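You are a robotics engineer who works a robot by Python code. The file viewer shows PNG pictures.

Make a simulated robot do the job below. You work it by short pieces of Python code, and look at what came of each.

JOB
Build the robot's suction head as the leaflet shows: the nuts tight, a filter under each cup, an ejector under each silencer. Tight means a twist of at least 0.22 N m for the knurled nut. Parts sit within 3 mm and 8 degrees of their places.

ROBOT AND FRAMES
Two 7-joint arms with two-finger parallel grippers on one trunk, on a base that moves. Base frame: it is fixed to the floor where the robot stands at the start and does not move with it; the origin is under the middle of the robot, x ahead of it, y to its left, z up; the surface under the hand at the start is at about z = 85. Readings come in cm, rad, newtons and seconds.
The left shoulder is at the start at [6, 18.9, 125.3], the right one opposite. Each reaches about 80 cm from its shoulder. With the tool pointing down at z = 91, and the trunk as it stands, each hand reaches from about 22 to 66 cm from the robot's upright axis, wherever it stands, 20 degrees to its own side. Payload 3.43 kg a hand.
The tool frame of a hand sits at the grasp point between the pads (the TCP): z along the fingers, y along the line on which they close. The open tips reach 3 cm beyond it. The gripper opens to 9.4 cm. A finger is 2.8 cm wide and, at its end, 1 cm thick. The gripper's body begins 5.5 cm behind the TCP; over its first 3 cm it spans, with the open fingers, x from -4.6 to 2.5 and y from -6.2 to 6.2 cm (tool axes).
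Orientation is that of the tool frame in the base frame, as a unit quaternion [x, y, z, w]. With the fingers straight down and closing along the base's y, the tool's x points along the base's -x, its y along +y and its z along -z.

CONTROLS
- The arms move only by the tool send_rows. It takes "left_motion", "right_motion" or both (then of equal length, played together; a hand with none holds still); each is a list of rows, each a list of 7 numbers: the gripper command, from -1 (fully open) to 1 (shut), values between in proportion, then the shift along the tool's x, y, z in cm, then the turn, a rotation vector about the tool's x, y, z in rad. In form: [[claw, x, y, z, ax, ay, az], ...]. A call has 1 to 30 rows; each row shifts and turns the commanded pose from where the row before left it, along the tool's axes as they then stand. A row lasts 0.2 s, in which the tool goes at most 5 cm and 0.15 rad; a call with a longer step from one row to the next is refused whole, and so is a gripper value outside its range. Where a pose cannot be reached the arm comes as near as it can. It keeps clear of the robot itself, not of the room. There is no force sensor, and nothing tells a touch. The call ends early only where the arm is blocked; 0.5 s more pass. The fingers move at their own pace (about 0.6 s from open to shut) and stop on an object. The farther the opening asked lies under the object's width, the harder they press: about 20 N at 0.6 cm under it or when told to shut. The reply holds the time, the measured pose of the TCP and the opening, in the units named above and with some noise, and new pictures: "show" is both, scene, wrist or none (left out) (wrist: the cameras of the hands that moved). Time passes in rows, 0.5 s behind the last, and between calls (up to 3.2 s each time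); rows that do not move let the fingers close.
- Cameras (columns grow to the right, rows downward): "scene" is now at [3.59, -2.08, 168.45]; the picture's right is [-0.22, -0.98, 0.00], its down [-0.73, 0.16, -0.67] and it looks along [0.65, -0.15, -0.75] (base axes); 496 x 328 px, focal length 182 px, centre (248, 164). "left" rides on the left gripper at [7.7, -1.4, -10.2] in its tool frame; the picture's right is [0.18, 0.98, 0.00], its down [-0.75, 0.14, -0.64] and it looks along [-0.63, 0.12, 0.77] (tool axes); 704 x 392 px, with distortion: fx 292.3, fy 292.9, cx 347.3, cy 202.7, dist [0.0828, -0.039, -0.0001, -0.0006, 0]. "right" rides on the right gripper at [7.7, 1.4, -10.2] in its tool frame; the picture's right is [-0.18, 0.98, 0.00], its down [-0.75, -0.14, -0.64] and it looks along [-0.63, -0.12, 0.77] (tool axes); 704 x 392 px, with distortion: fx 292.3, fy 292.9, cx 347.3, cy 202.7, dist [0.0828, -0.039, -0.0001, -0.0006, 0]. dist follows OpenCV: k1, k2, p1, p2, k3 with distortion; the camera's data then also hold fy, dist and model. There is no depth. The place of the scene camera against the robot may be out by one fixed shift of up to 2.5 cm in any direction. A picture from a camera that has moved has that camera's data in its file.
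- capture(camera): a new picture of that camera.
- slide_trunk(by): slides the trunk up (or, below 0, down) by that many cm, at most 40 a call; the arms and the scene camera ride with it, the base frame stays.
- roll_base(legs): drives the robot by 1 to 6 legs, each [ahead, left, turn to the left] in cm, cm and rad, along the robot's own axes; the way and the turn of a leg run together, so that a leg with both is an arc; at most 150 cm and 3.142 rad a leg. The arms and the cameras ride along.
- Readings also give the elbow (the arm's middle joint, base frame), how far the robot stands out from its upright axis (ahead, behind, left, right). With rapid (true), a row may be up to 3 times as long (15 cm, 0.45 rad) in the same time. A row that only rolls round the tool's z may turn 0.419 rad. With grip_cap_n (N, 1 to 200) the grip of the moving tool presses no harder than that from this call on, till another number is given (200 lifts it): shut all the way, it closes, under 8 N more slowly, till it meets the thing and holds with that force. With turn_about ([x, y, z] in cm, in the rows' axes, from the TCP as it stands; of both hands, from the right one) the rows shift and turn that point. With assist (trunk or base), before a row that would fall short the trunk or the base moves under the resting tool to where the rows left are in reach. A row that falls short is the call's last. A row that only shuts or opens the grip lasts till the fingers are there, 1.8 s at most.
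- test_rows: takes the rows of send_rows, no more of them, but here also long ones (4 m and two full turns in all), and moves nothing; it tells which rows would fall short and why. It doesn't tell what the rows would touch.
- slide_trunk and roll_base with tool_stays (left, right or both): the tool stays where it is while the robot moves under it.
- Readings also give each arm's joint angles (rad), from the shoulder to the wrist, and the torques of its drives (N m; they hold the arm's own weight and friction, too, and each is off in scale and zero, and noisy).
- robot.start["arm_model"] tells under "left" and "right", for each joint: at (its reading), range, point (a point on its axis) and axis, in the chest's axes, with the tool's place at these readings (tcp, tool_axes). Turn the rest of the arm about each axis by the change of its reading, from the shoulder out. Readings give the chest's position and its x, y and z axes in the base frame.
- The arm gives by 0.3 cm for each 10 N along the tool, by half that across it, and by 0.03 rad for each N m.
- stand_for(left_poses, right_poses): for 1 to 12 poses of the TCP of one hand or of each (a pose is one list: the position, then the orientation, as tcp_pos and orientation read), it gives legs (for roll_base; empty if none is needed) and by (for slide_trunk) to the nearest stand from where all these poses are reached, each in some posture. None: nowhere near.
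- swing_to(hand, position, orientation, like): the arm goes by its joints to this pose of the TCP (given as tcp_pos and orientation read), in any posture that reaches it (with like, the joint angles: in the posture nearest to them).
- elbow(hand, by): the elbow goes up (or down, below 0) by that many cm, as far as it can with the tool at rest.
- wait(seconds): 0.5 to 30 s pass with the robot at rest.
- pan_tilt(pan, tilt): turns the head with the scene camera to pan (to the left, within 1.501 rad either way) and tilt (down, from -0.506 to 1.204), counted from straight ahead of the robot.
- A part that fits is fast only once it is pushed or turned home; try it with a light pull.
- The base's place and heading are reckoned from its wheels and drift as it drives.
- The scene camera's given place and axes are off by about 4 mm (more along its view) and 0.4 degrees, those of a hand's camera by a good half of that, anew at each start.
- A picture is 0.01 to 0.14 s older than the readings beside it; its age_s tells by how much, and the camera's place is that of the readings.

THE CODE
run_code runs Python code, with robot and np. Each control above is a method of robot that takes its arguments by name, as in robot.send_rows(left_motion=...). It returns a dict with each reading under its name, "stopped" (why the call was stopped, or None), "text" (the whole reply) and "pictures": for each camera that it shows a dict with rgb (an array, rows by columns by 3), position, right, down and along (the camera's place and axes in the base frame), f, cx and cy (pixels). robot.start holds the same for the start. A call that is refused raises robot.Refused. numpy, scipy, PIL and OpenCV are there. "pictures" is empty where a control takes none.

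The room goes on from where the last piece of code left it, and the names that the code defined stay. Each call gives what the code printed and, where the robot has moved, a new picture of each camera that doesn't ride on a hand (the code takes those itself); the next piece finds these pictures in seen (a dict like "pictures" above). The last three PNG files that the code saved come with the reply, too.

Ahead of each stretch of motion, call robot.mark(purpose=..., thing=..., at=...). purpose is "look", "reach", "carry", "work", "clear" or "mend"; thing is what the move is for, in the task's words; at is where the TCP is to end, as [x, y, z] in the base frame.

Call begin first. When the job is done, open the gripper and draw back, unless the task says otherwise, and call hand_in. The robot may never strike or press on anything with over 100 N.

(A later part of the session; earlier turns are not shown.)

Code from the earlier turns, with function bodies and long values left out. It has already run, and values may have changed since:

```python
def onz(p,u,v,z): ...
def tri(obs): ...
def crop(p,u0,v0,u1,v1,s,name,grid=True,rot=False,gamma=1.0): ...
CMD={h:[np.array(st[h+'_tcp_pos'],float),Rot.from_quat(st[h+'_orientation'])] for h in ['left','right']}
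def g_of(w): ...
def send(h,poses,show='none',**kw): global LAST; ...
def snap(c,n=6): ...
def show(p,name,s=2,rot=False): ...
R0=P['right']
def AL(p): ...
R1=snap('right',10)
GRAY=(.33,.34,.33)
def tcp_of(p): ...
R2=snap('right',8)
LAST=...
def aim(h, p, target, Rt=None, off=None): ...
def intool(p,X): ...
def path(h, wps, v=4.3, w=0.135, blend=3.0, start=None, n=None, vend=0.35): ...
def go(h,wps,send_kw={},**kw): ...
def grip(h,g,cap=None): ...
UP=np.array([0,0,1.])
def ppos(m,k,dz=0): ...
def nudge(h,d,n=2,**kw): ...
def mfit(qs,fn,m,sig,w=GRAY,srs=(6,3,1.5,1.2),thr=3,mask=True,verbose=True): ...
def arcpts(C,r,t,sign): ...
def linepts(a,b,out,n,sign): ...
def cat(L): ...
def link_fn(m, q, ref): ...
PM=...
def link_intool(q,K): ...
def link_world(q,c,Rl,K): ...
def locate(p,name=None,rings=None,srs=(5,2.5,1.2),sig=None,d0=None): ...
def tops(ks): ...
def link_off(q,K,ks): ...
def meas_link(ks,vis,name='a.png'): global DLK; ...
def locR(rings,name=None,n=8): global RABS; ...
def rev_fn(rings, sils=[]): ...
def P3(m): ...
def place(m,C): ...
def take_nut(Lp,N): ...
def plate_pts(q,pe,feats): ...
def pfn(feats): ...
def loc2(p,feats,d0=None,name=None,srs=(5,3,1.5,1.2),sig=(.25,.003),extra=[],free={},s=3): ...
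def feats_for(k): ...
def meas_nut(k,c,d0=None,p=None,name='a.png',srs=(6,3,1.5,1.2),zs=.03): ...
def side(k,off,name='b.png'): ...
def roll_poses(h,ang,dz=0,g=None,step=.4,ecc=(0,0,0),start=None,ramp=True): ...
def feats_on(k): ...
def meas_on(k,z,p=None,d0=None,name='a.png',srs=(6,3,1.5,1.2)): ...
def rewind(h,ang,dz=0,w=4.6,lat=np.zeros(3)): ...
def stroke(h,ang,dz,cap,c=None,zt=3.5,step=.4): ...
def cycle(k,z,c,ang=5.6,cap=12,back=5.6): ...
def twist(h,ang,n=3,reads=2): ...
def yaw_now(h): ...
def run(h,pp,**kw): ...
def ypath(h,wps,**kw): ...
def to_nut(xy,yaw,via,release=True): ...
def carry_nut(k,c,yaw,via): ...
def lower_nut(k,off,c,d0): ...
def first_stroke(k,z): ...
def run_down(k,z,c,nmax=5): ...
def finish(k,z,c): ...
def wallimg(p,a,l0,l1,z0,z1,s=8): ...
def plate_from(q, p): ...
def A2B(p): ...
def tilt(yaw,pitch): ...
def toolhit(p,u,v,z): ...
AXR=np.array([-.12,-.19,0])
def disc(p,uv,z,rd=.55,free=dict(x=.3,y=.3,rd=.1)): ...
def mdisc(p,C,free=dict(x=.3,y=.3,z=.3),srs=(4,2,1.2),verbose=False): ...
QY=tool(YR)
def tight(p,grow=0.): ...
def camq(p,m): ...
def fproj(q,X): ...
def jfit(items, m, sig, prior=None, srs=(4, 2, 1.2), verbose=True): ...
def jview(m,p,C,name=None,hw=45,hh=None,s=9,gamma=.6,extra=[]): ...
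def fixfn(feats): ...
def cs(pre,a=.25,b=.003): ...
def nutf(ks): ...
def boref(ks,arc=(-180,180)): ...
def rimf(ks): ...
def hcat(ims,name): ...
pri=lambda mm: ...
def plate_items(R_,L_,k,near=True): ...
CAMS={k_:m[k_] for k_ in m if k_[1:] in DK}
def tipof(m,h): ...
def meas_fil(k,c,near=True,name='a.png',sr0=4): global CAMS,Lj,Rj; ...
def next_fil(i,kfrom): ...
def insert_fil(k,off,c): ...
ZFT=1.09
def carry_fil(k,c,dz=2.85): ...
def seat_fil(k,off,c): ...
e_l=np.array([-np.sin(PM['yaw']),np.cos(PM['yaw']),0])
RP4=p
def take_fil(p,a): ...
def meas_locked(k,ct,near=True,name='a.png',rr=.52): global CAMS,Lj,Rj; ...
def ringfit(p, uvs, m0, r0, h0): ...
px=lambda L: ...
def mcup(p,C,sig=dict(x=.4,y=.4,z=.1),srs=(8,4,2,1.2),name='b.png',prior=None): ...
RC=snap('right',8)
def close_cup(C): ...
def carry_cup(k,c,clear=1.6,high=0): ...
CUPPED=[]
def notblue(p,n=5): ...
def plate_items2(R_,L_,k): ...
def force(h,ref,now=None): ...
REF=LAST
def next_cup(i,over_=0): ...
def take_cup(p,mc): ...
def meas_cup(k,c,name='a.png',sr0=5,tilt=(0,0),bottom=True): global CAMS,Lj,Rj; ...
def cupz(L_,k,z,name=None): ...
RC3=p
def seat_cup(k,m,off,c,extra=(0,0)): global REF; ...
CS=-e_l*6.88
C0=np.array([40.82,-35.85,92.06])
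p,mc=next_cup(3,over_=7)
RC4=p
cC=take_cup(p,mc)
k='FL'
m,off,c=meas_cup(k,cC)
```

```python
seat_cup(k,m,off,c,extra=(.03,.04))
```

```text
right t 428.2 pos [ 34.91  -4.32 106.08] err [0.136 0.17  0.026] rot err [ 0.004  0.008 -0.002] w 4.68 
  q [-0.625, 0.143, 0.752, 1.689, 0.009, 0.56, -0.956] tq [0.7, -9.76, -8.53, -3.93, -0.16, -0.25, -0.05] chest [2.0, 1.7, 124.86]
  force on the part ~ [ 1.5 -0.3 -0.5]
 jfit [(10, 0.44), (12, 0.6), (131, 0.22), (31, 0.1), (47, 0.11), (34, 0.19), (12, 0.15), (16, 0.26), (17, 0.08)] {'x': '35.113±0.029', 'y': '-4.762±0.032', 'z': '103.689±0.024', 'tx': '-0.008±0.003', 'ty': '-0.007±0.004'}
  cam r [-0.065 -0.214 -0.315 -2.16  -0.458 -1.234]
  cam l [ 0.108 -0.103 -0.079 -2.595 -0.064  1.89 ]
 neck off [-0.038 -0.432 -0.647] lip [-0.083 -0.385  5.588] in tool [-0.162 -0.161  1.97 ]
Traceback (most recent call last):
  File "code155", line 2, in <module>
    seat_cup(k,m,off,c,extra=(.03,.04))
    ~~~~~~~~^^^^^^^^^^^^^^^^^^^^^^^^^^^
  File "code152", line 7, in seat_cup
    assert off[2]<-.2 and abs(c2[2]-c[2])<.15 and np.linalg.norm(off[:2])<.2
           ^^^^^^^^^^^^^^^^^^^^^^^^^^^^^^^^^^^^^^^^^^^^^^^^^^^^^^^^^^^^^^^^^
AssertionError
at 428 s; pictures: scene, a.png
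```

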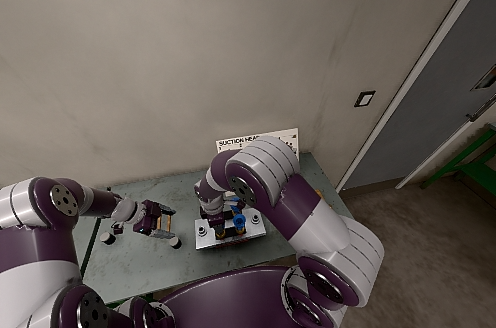

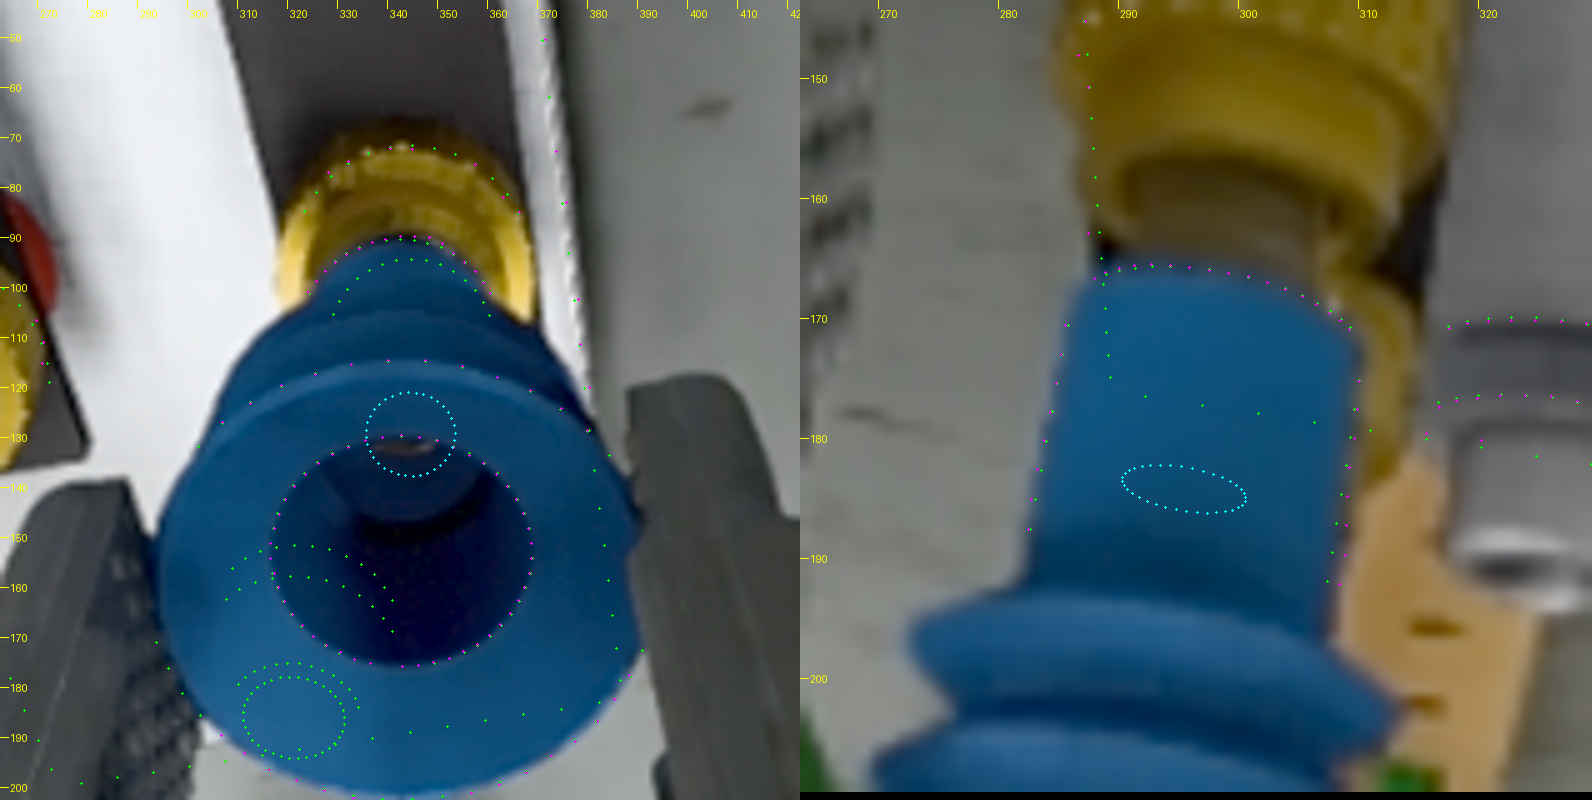

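```python
CAMS.update(rdx=0,rdy=.1,rdz=-.15,rrx=0.001,rry=.002,rrz=-.002)
robot.mark(purpose='work',thing='cup',at=(CMD['right'][0]-UP*1.0).tolist())
REF=LAST; e0=LAST['right_tcp_pos'][2]-CMD['right'][0][2]; p0=CMD['right'][0]; d=1.6-.6+.5
send('right',[(p0,QY,1.0)]+[(p0-UP*d*s,QY,1.0) for s in (.2,.45,.7,.9,1)],grip_cap_n=200); F=force('right',REF)
L_=snap('left',10); z1,i1=cupz(L_,k,-1.6); e1=LAST['right_tcp_pos'][2]-CMD['right'][0][2]
if z1>-1.52: i1.save('b.png'); raise RuntimeError('not home')
nudge('right',[0,0,max(e1-e0,-F[2]/30)+.22],n=2); force('right',REF)
L_=snap('left',10); z2,i2=cupz(L_,k,-1.6); hcat([i1,i2],'b.png')
```

```text
right t 429.5 pos [ 34.92  -4.28 105.04] err [0.146 0.21  0.486] rot err [ 0.001  0.006 -0.002] w 4.67 
  q [-0.627, 0.171, 0.766, 1.677, 0.007, 0.531, -0.955] tq [1.56, -6.93, -5.78, -2.55, -0.39, -0.68, 0.0] chest [2.0, 1.69, 124.82]
  force on the part ~ [  2.8  -0.8 -10.9]
 side view: neck bottom dz -1.643
right t 430.3 pos [ 34.93  -4.28 105.04] err [ 0.156  0.21  -0.194] rot err [ 0.001  0.008 -0.002] w 4.67 
  q [-0.625, 0.166, 0.766, 1.681, 0.009, 0.532, -0.956] tq [1.95, -11.97, -9.57, -4.45, -0.56, -0.57, 0.01] chest [2.09, 1.78, 124.84]
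  force on the part ~ [ 3.2 -2.4  2.6]
 side view: neck bottom dz -1.639
at 430 s; pictures: scene, b.png
```

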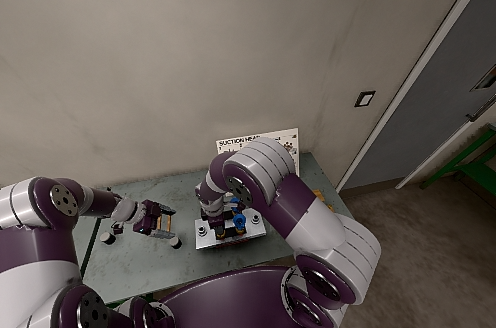

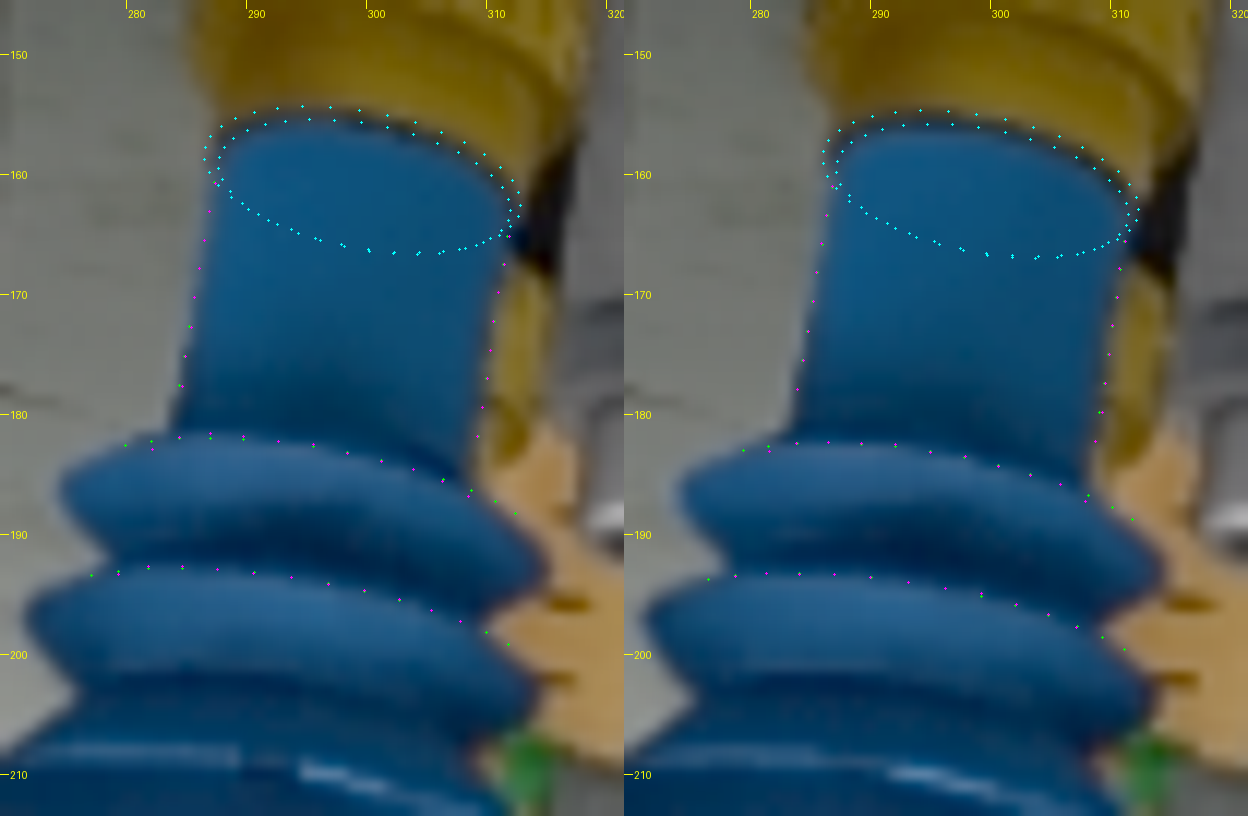

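```python
CUPPED.append(k)
i1=crop(RC4,455,0,555,165,6,'_t.jpg',gamma=.7); i2=crop(RP4,280,0,360,90,10,'_t.jpg',gamma=.7); hcat([i1,i2],'a.png')
print(tri([(RC4,503.5,137.5),(RP4,313,49.5)]))
for z in (91,91.5,92): 
    a=onz(RC4,503.5,137.5,z); b=onz(RC4,520,44.5,z); print(z,AL(a),AL(b),np.linalg.norm(a-b))
for nm in ['R0','R1','R2','R3','V1','V2','L0','L1','L2']:
    v=globals()[nm]; print(nm,v['rgb'].shape,np.round(v['position'],1) if 'position' in v else None)
```

```text
(array([ 28.294, -51.45 ,  90.456]), [0.07816133456894744, 0.07816133456892987])
91 [ 39.155 -44.368  91.   ] [ 39.233 -49.251  91.   ] 4.88313328520544
91.5 [ 39.395 -44.677  91.5  ] [ 39.47  -49.404  91.5  ] 4.728014692918099
92 [ 39.635 -44.985  92.   ] [ 39.707 -49.557  92.   ] 4.572896100630759
R0 (392, 704, 3) [ 25.2 -11.  123.3]
R1 (392, 704, 3) [ 21.7 -33.8 116.9]
R2 (392, 704, 3) [ 28.9 -39.7 109.7]
R3 (392, 704, 3) [ 28.9 -39.7 109.7]
V1 (392, 704, 3) [ 34.1 -29.8 117.2]
V2 (392, 704, 3) [ 30.4 -41.6 113.6]
L0 (392, 704, 3) [ 35.9  17.3 124.4]
L1 (392, 704, 3) [ 51.2   2.7 124.4]
L2 (392, 704, 3) [ 52.9   8.1 105.8]
at 430 s; pictures: a.png
```

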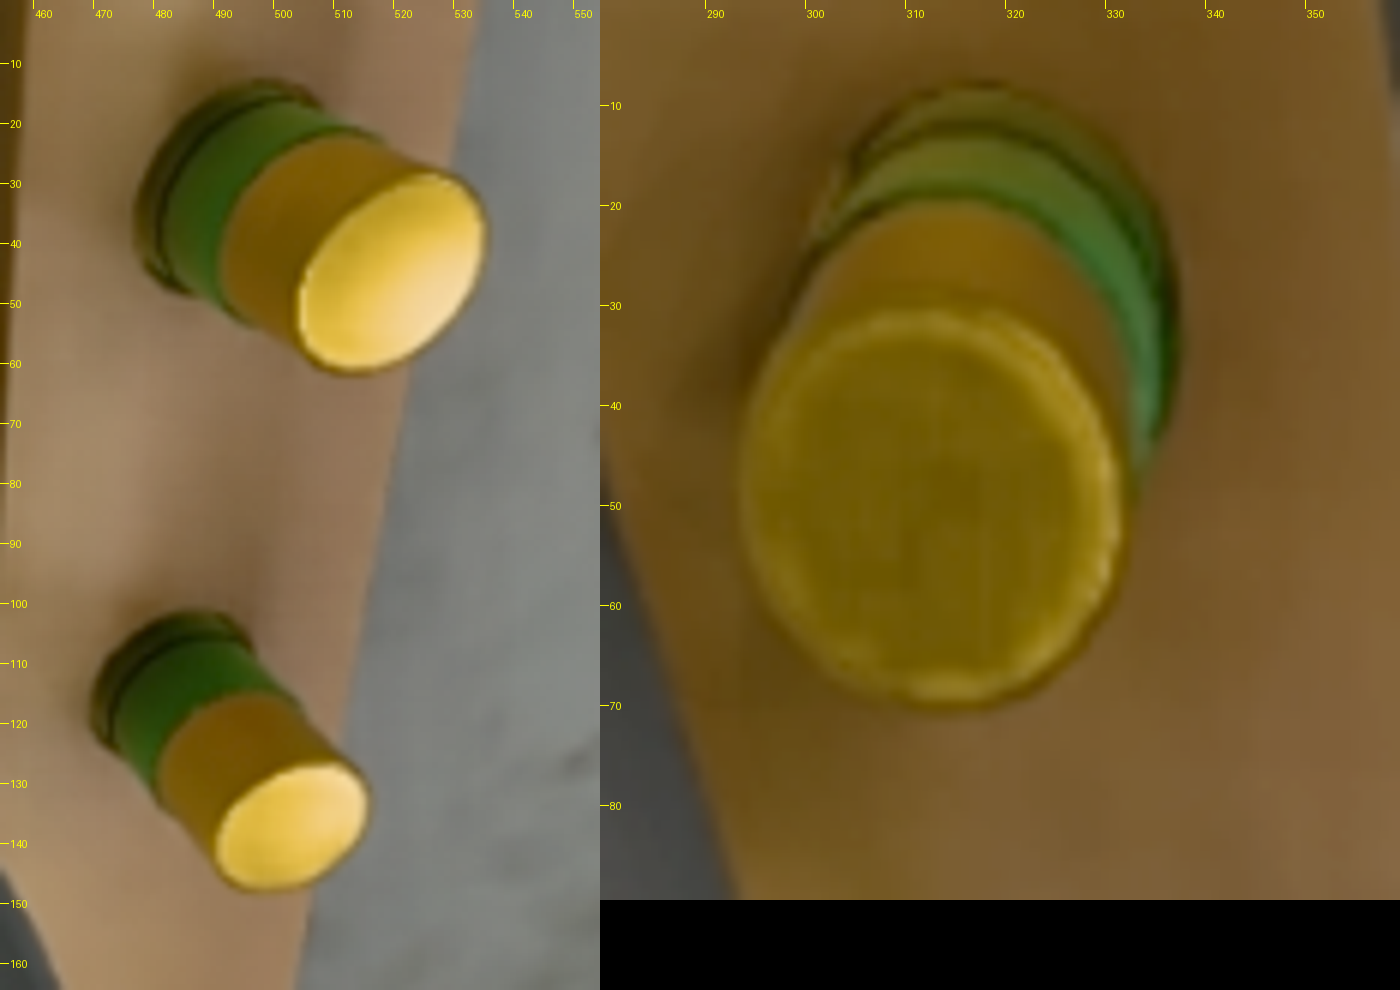

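```python
show(R1,'a.png',rot=True); show(R2,'b.png',rot=True); show(R0,'c.png',rot=True)
```

```text
at 430 s; pictures: a.png, b.png, c.png
```

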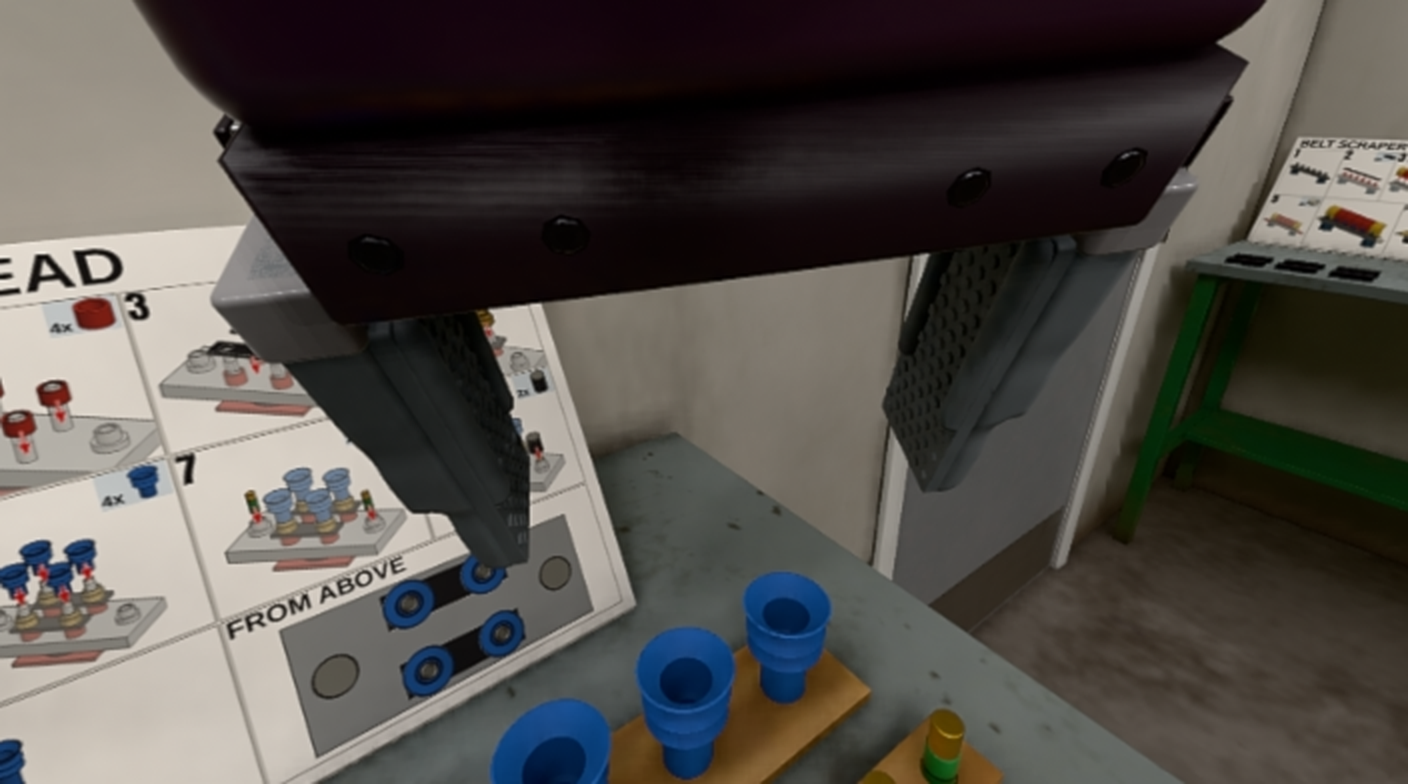

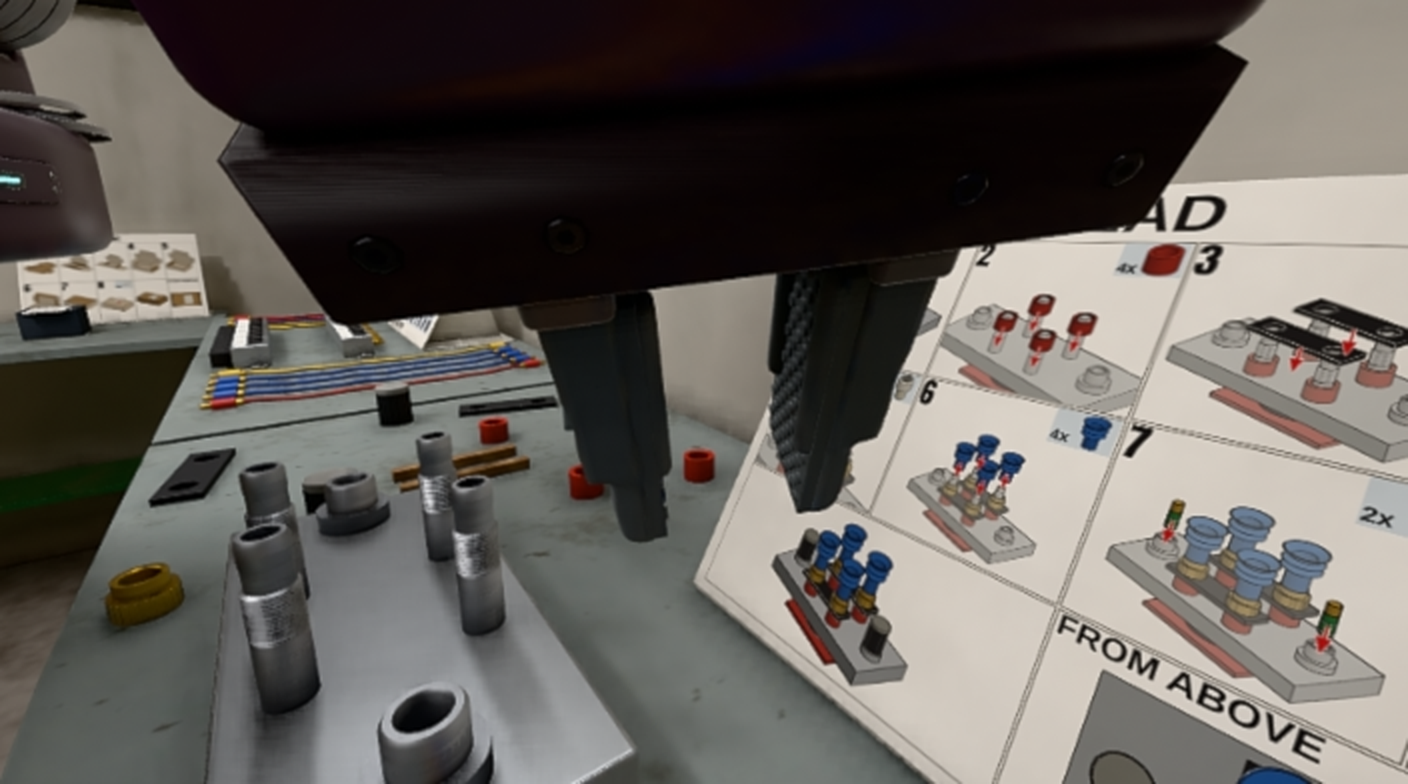

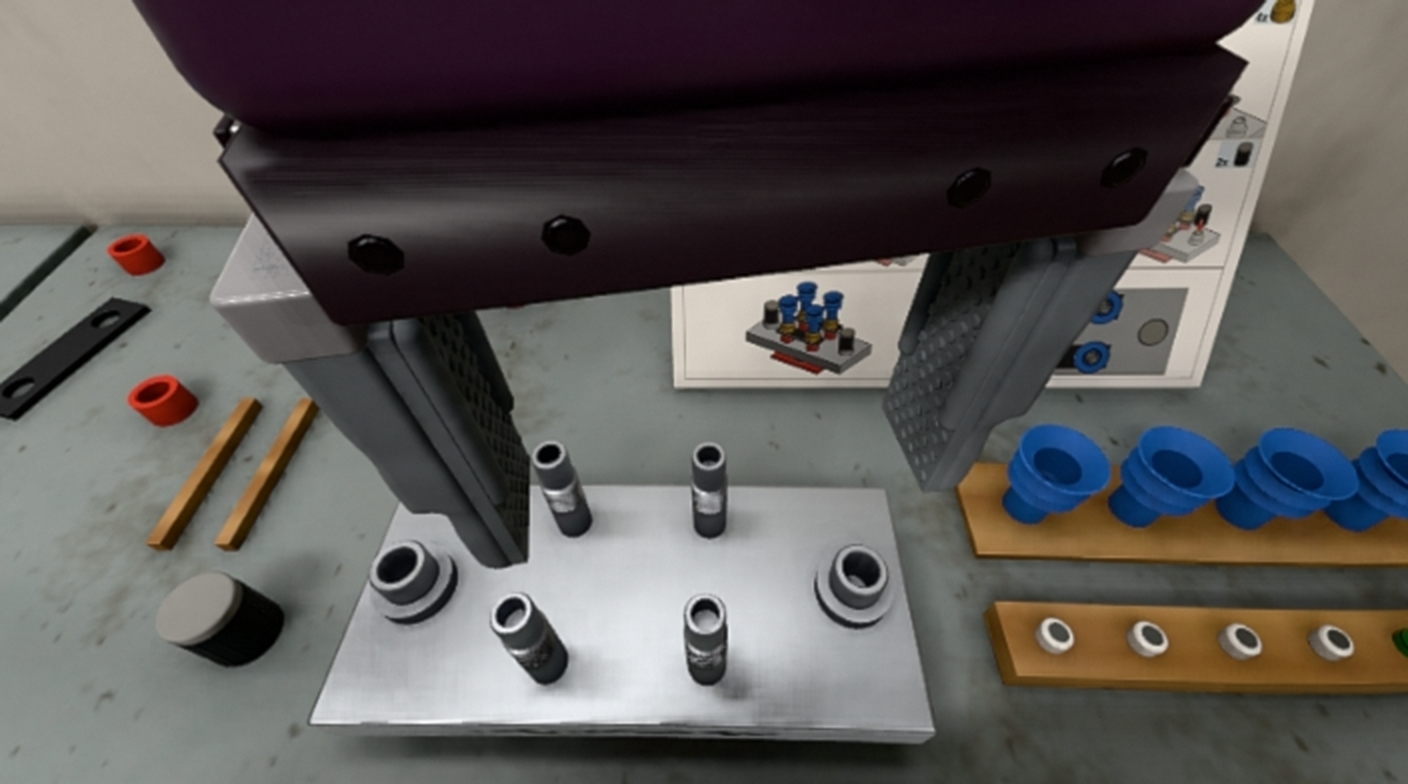

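```python
ims=[crop(R2,0,30,160,150,7,'_t.jpg',rot=True,grid=False),crop(RC4,40,280,140,360,8,'_t.jpg',rot=True,grid=False)]
hcat(ims,'a.png')
ims=[crop(RP4,0,160,160,360,4,'_t.jpg',rot=True,grid=False),crop(RC,0,160,160,360,4,'_t.jpg',rot=True,grid=False),crop(RC3,0,160,160,360,4,'_t.jpg',rot=True,grid=False)]
hcat(ims,'b.png')
ejT=rev_fn([('R',None,-1,(-180,172))])
C=onz(RC4,503.5,137.5,90.5)
e1=mfit([RC4,RP4],ejT,dict(x=28.3,y=-51.45,z=90.5,R=.8),dict(x=.3,y=.3,z=.3,R=.1),w=(.5,.5,-.3),srs=(4,2,1.2),mask=False)
for nm,pts,r0,h0 in [('gold/green',[(480.8,127),(485,119),(495,114.7),(502,116)],.82,-1.7),('ring',[(472.3,121),(476,112),(486,106),(493,106)],.85,-3.2),('hole',[(469.5,117),(474,106),(485,101.3),(493,103)],.95,-3.3)]:
    print(nm,ringfit(RC4,pts,e1,r0,h0))
```

```text
mfit {'x': 28.37, 'y': -51.413, 'z': 90.465, 'R': 0.734} n 57 mad 0.27
gold/green (array([ 0.915, -1.417]), array([ 1.633, -0.782, -0.861, -0.015]))
ring (array([ 0.965, -2.719]), array([ 1.658, -0.288, -0.813, -0.559]))
hole (array([ 1.013, -3.311]), array([ 2.187, -0.931, -0.918, -0.345]))
at 430 s; pictures: a.png, b.png
```

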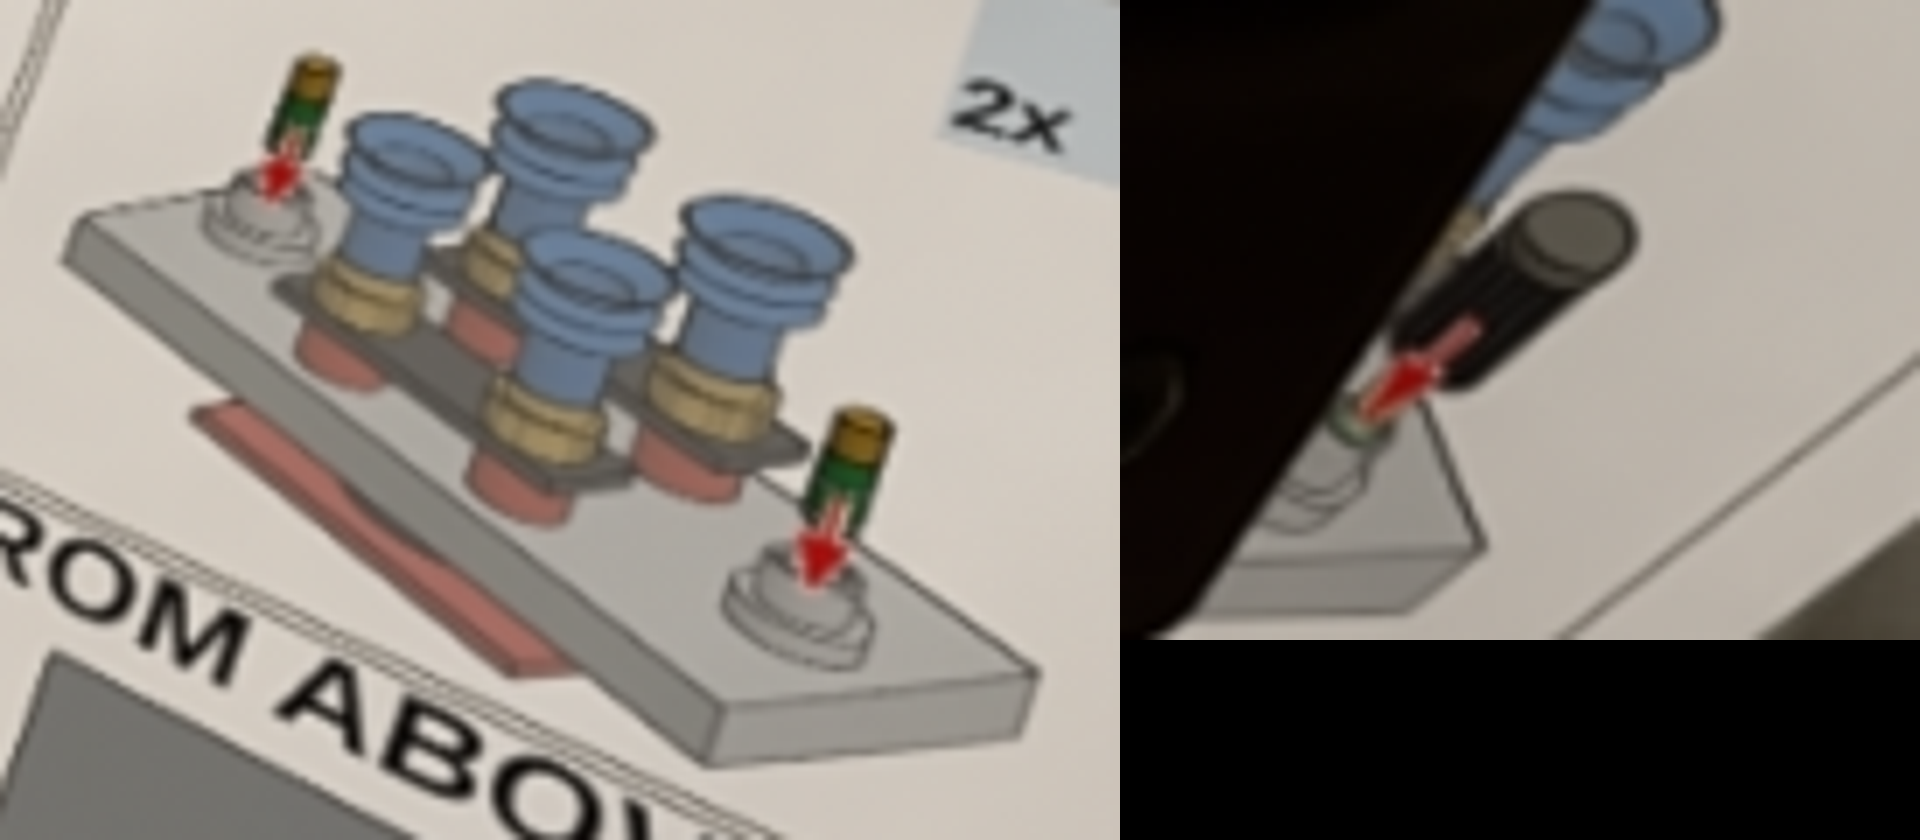

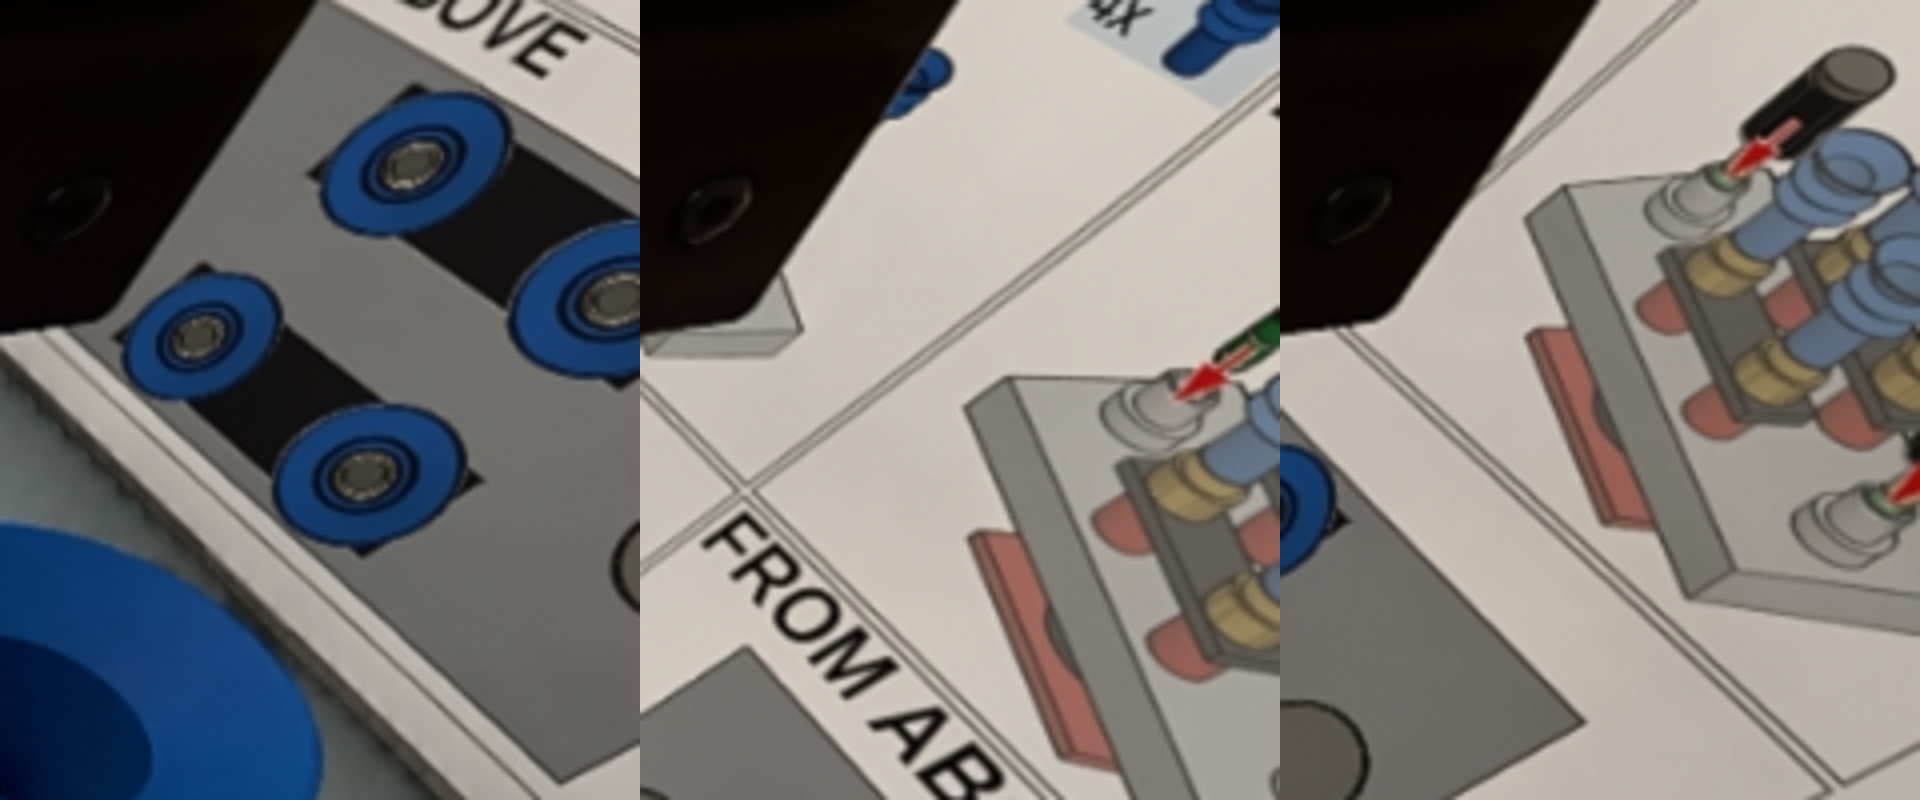

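```python
ZE=90.5; E0=np.array([28.29,-51.5,ZE]); BR_=np.array([.15,.0,.0])
p0=CMD['right'][0]; robot.mark(purpose='clear',thing='cup',at=(p0+UP*3).tolist())
grip('right',g_of(5.6))
hv=E0-QY.apply(AXR+[0,0,4.4])-BR_
robot.mark(purpose='reach',thing='ejector',at=(hv-UP*2.7).tolist())
u=(hv-p0)*[1,1,0]; u/=np.linalg.norm(u)
pp=path('right',[(p0+UP*3.3,None,None),(p0+UP*3.3+u*13,None,None),(hv+UP*2.3,None,g_of(3.0)),(hv,None,None)],blend=[1.4,4,2]); print(len(pp),[ tuple(round(float(x),1) for x in AL(a[0])) for a in pp]); run('right',pp)
RE=snap('right',10); show(RE,'a.png'); crop(RE,300,0,390,180,6,'b.png',gamma=.7); LE=snap('left',8); crop(LE,250,120,410,250,7,'c.png',rot=True,grid=False,gamma=.8)
```

```text
right t 430.8 pos [ 35.06  -4.57 105.11] err [ 0.286 -0.08  -0.124] rot err [-0.002 -0.001 -0.002] w 5.57 
  q [-0.625, 0.164, 0.766, 1.682, -0.003, 0.531, -0.944] tq [-0.47, -10.6, -7.9, -3.07, -0.06, -0.12, 0.02] chest [2.06, 1.68, 124.91]
15 [(34.9, 3.3, 106.9), (35.1, 1.3, 108.5), (35.4, -2.8, 108.5), (35.7, -6.9, 108.5), (36.0, -10.9, 108.0), (36.3, -14.9, 106.8), (36.6, -18.8, 105.5), (36.9, -22.7, 104.3), (37.2, -26.6, 103.0), (37.5, -30.5, 101.7), (37.8, -34.4, 100.4), (38.1, -38.3, 99.1), (38.4, -42.0, 97.9), (38.6, -44.0, 96.3), (38.6, -44.2, 94.9)]
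right t 435.0 pos [ 27.97 -51.35  95.06] err [0.041 0.228 0.16 ] rot err [-0.001  0.004 -0.002] w 2.95 
  q [0.724, 0.618, 0.721, 1.325, -0.007, 0.476, -2.292] tq [-0.01, -14.17, -8.33, -3.03, -0.02, -0.07, -0.01] chest [2.14, 1.65, 124.81]
at 435 s; pictures: scene, a.png, b.png, c.png
```

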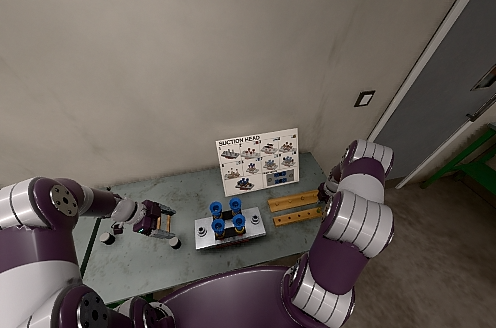

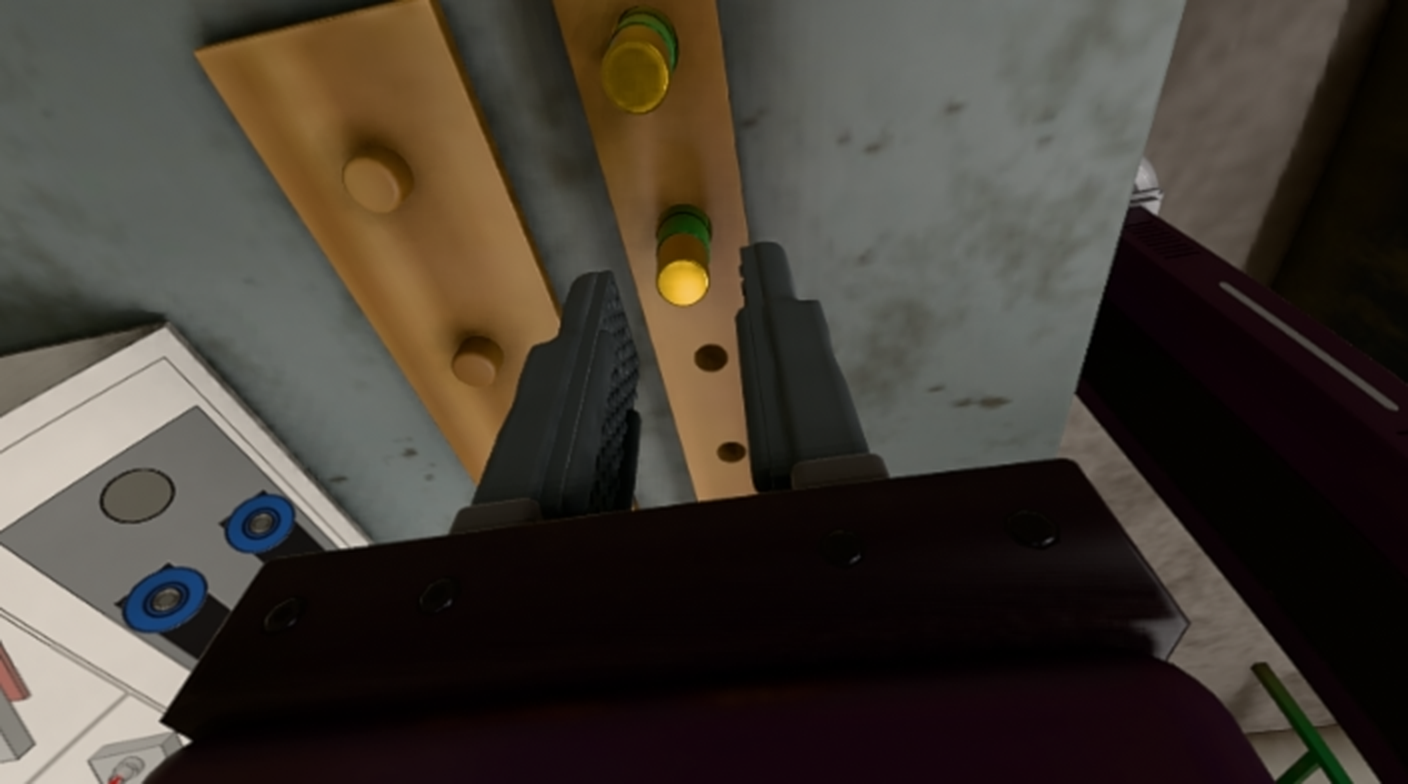

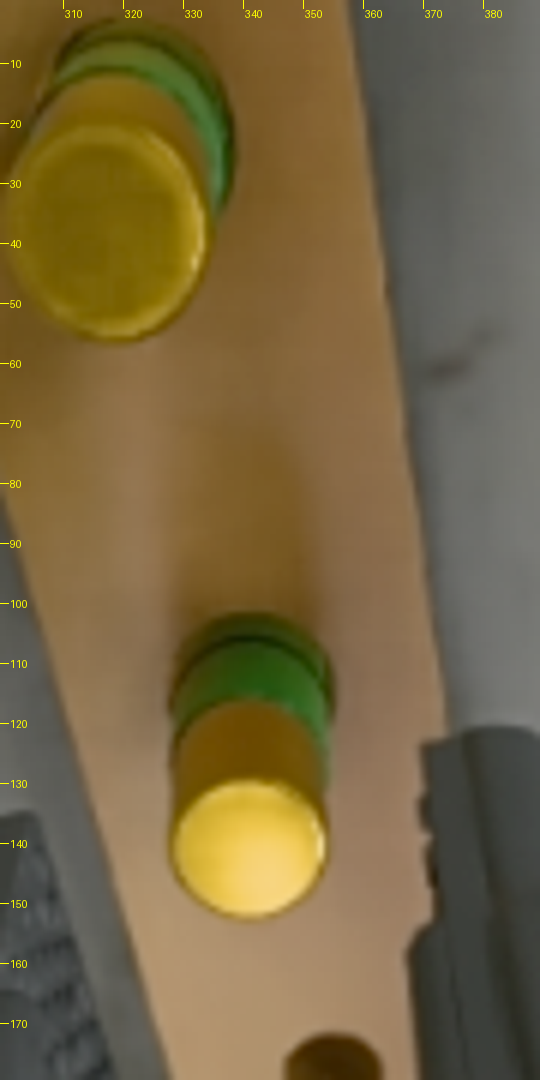

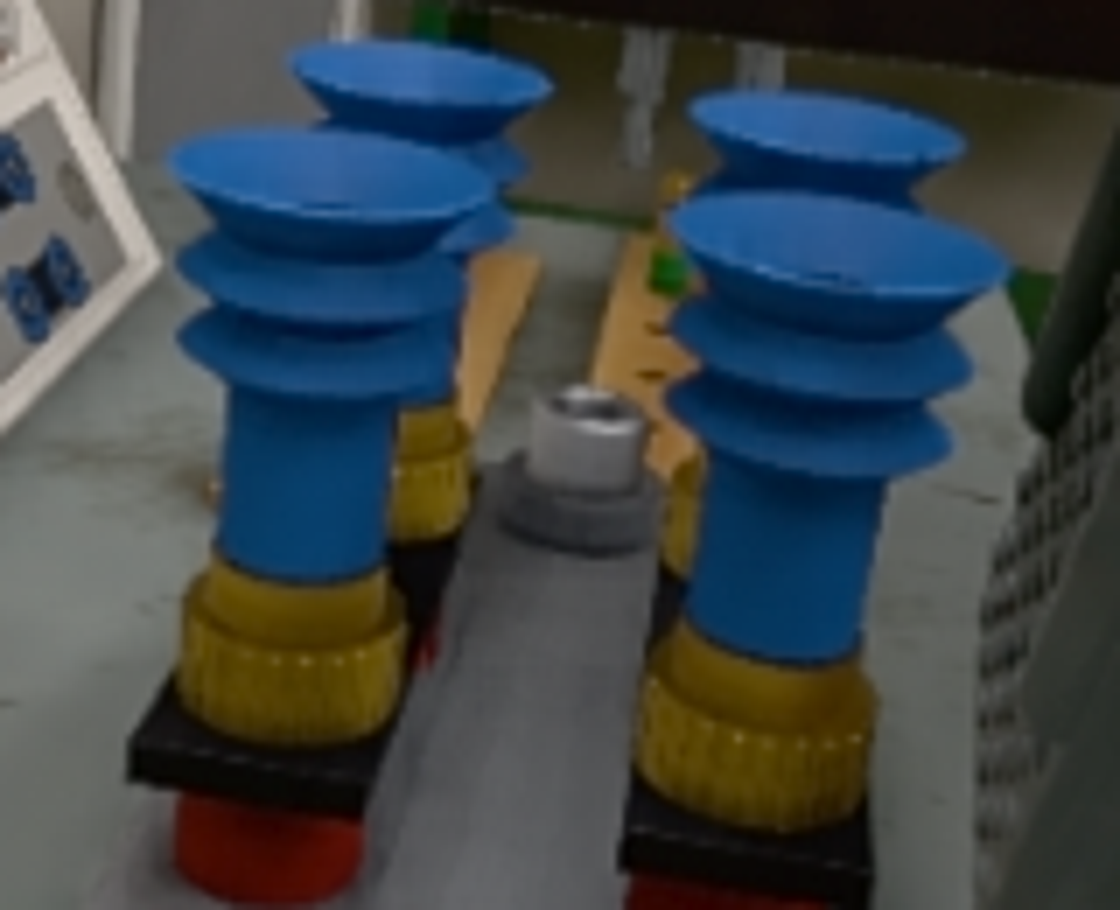

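```python
GW=(.6,-.6,0)   # gold against green
ejF=rev_fn([('R','hc',1,(100,260))]); ejG=rev_fn([('R','hg',-1,(-60,60))]); ejS=rev_fn([],[('R','hg1','hc1',1),('Rg','ho1','hg2',1)]); ejO=rev_fn([('Rg','ho',-1,(-60,60))])
EM=dict(R=.76,hc=-.06,hg=-1.6,hg1=-1.4,hc1=-.25,Rg=.86,ho=-2.8,ho1=-2.6,hg2=-1.9,tx=0,ty=0)
def ej_items(p,M=None): return [(p,ejF,(0,0,1),M),(p,ejG,GW,M),(p,ejS,(0,0,1),M),(p,ejO,(0,1,0),M)]
a=jfit(ej_items(RE),place(EM,onz(RE,341,141,ZE)),dict(x=.3,y=.3,R=.1,hg=.3,Rg=.1,ho=.3),srs=(4,2,1.2))
b=jfit(ej_items(RE)[:2],place({**EM,**{k_:a[k_] for k_ in ('R','hg')}},onz(RE,317,38,ZE)),dict(x=.3,y=.3,R=.1,hg=.3),srs=(4,2,1.2))
s_=np.linalg.norm(P3(a)-P3(b)); h=RE['position'][2]-ZE; print(s_,'z if 5.0',RE['position'][2]-h*5/s_,intool(RE,P3(a)))
hcat([jview(a,RE,P3(a)-UP*1.3,hw=32,s=12),jview(b,RE,P3(b)-UP*1.3,hw=32,s=12)],'a.png')
```

```text
jfit [(22, 0.17), (17, 0.1), (30, 0.23), (17, 0.11)] {'x': '28.236±0.008', 'y': '-51.340±0.012', 'R': '0.758±0.007', 'hg': '-1.686±0.051', 'Rg': '0.803±0.010', 'ho': '-2.930±0.049'}
 jfit [(18, 0.2), (17, 0.16)] {'x': '27.182±0.012', 'y': '-56.324±0.011', 'R': '0.745±0.011', 'hg': '-1.623±0.181'}
5.093735563678385 z if 5.0 90.77179940109218 [-0.323 -0.342  4.495]
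at 435 s; pictures: a.png
```

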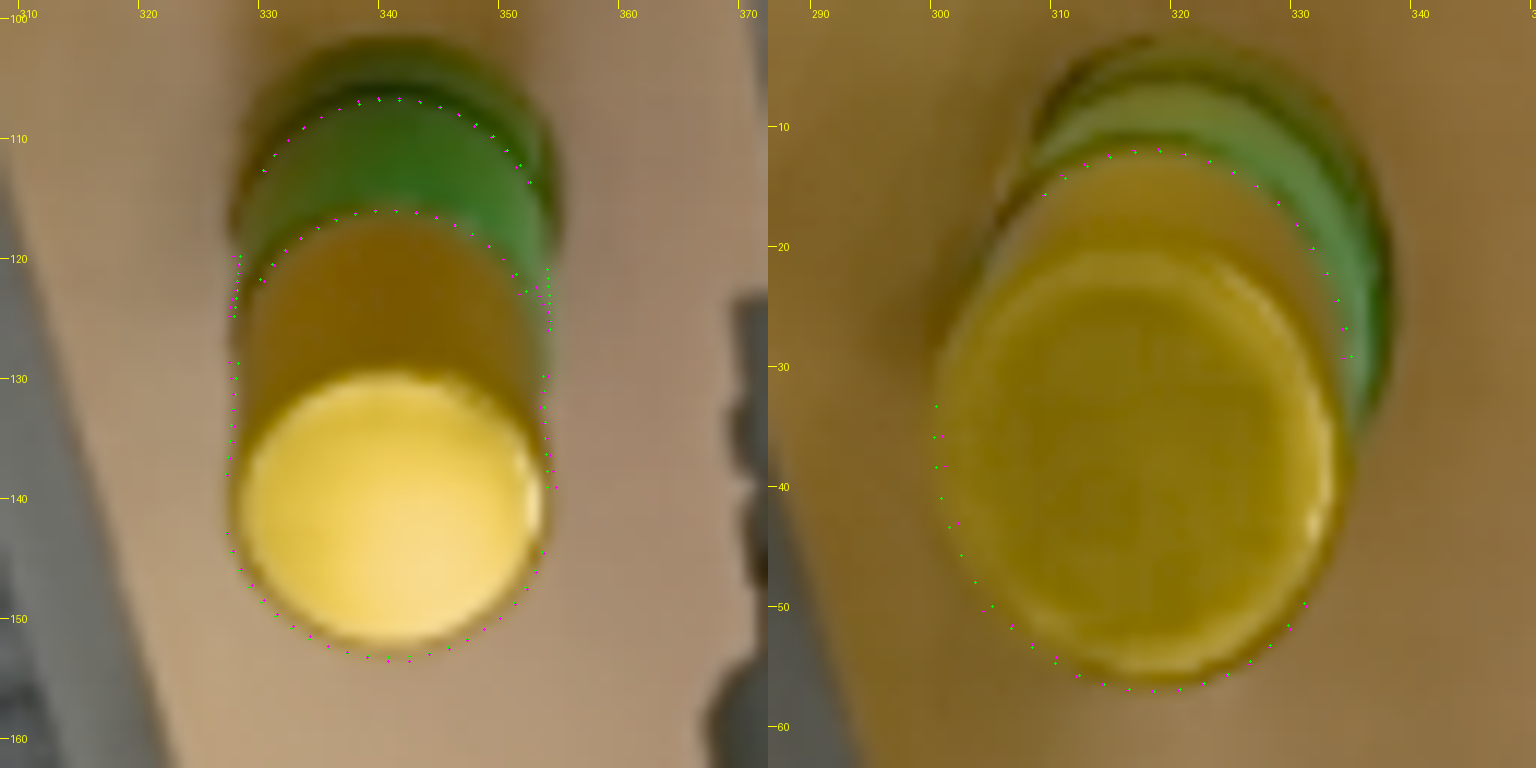

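```python
ZE=90.62; EM.update(R=.75,hg=-1.67,Rg=.81,ho=-2.9)
def mej(p,C,sig=dict(x=.3,y=.3,z=.05),srs=(4,2,1.2),name=None,held=False):
    M=tight(p) if held else None; it=ej_items(p,M)
    if held: it=[(p,rev_fn([('R','hc',0,(120,240))]),GRAY,M),it[1],it[3]]
    m=jfit(it,place(EM,C),sig,srs=srs); print(' in tool',intool(p,P3(m)))
    if name: jview(m,p,P3(m)-UP*1.3,name,hw=40,s=10)
    return m
def take_ej(p,a):
    tg=aim('right',p,P3(a),off=AXR+[0,.02,1.8]); go('right',[(tg,None,None)],v=1.6); C=P3(a)
    for i in range(3):
        Rh=snap('right',8); b=mej(Rh,C,dict(x=.3,y=.3,z=.08),srs=(6,3,1.2),name='b.png'); c=intool(Rh,P3(b)); C=P3(b)
        if 1.45<c[2]<2.0 and abs(c[1]+.165)<.2 and abs(c[0]-AXR[0])<.3: break
        assert i<2; nudge('right',aim('right',Rh,C,off=AXR+[0,.02,1.75])-CMD['right'][0],n=1)
    grip('right',1.0,cap=10); assert 1.3<LAST['right_grip_width']<1.7
    Ri=snap('right',8); t,Q=tcp_of(Ri); b=mej(Ri,t+Q.apply([c[0],-.165,c[2]]),dict(x=.1,y=.1,z=.02),srs=(3,1.5,1.2),name='c.png',held=True); return intool(Ri,P3(b))
a=mej(RE,onz(RE,341,141,ZE),dict(x=.3,y=.3,z=.01))
cE=take_ej(RE,a)
```

```text
jfit [(22, 0.1), (17, 0.19), (30, 0.23), (17, 0.1)] {'x': '28.208±0.006', 'y': '-51.393±0.007', 'z': '90.619±0.010'}
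 in tool [-0.265 -0.326  4.376]
right t 436.3 pos [ 28.39 -51.38  92.39] err [0.282 0.101 0.066] rot err [-0.001  0.004 -0.002] w 2.95 
  q [0.719, 0.703, 0.721, 1.269, -0.007, 0.449, -2.286] tq [0.5, -14.8, -8.3, -2.73, 0.0, -0.12, -0.06] chest [2.15, 1.64, 124.81]
 jfit [(22, 0.19), (17, 0.23), (31, 0.17), (17, 0.16)] {'x': '28.286±0.009', 'y': '-51.416±0.020', 'z': '90.596±0.037'}
 in tool [-0.282  0.116  1.722]
right t 436.8 pos [ 27.99 -51.39  92.54] err [ 0.127 -0.128  0.189] rot err [-0.003  0.003 -0.002] w 2.95 
  q [0.723, 0.695, 0.728, 1.281, -0.007, 0.438, -2.29] tq [0.29, -14.53, -8.24, -2.88, 0.04, -0.06, -0.03] chest [2.15, 1.65, 124.81]
 jfit [(22, 0.17), (17, 0.11), (32, 0.15), (17, 0.11)] {'x': '28.362±0.010', 'y': '-51.363±0.019', 'z': '90.537±0.037'}
 in tool [-0.194 -0.2    1.726]
right t 438.2 pos [ 27.97 -51.41  92.58] err [ 0.107 -0.148  0.229] rot err [-0.002 -0.001 -0.002] w 1.42 
  q [0.724, 0.693, 0.728, 1.281, -0.002, 0.438, -2.299] tq [-0.54, -13.84, -8.48, -3.21, -0.06, -0.05, 0.03] chest [2.15, 1.65, 124.81]
 jfit [(0, None), (11, 0.16), (11, 0.14)] {'x': '28.332±0.018', 'y': '-51.428±0.011', 'z': '90.570±0.020'}
 in tool [-0.15  -0.189  1.729]
at 438 s; pictures: scene, b.png, c.png
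```

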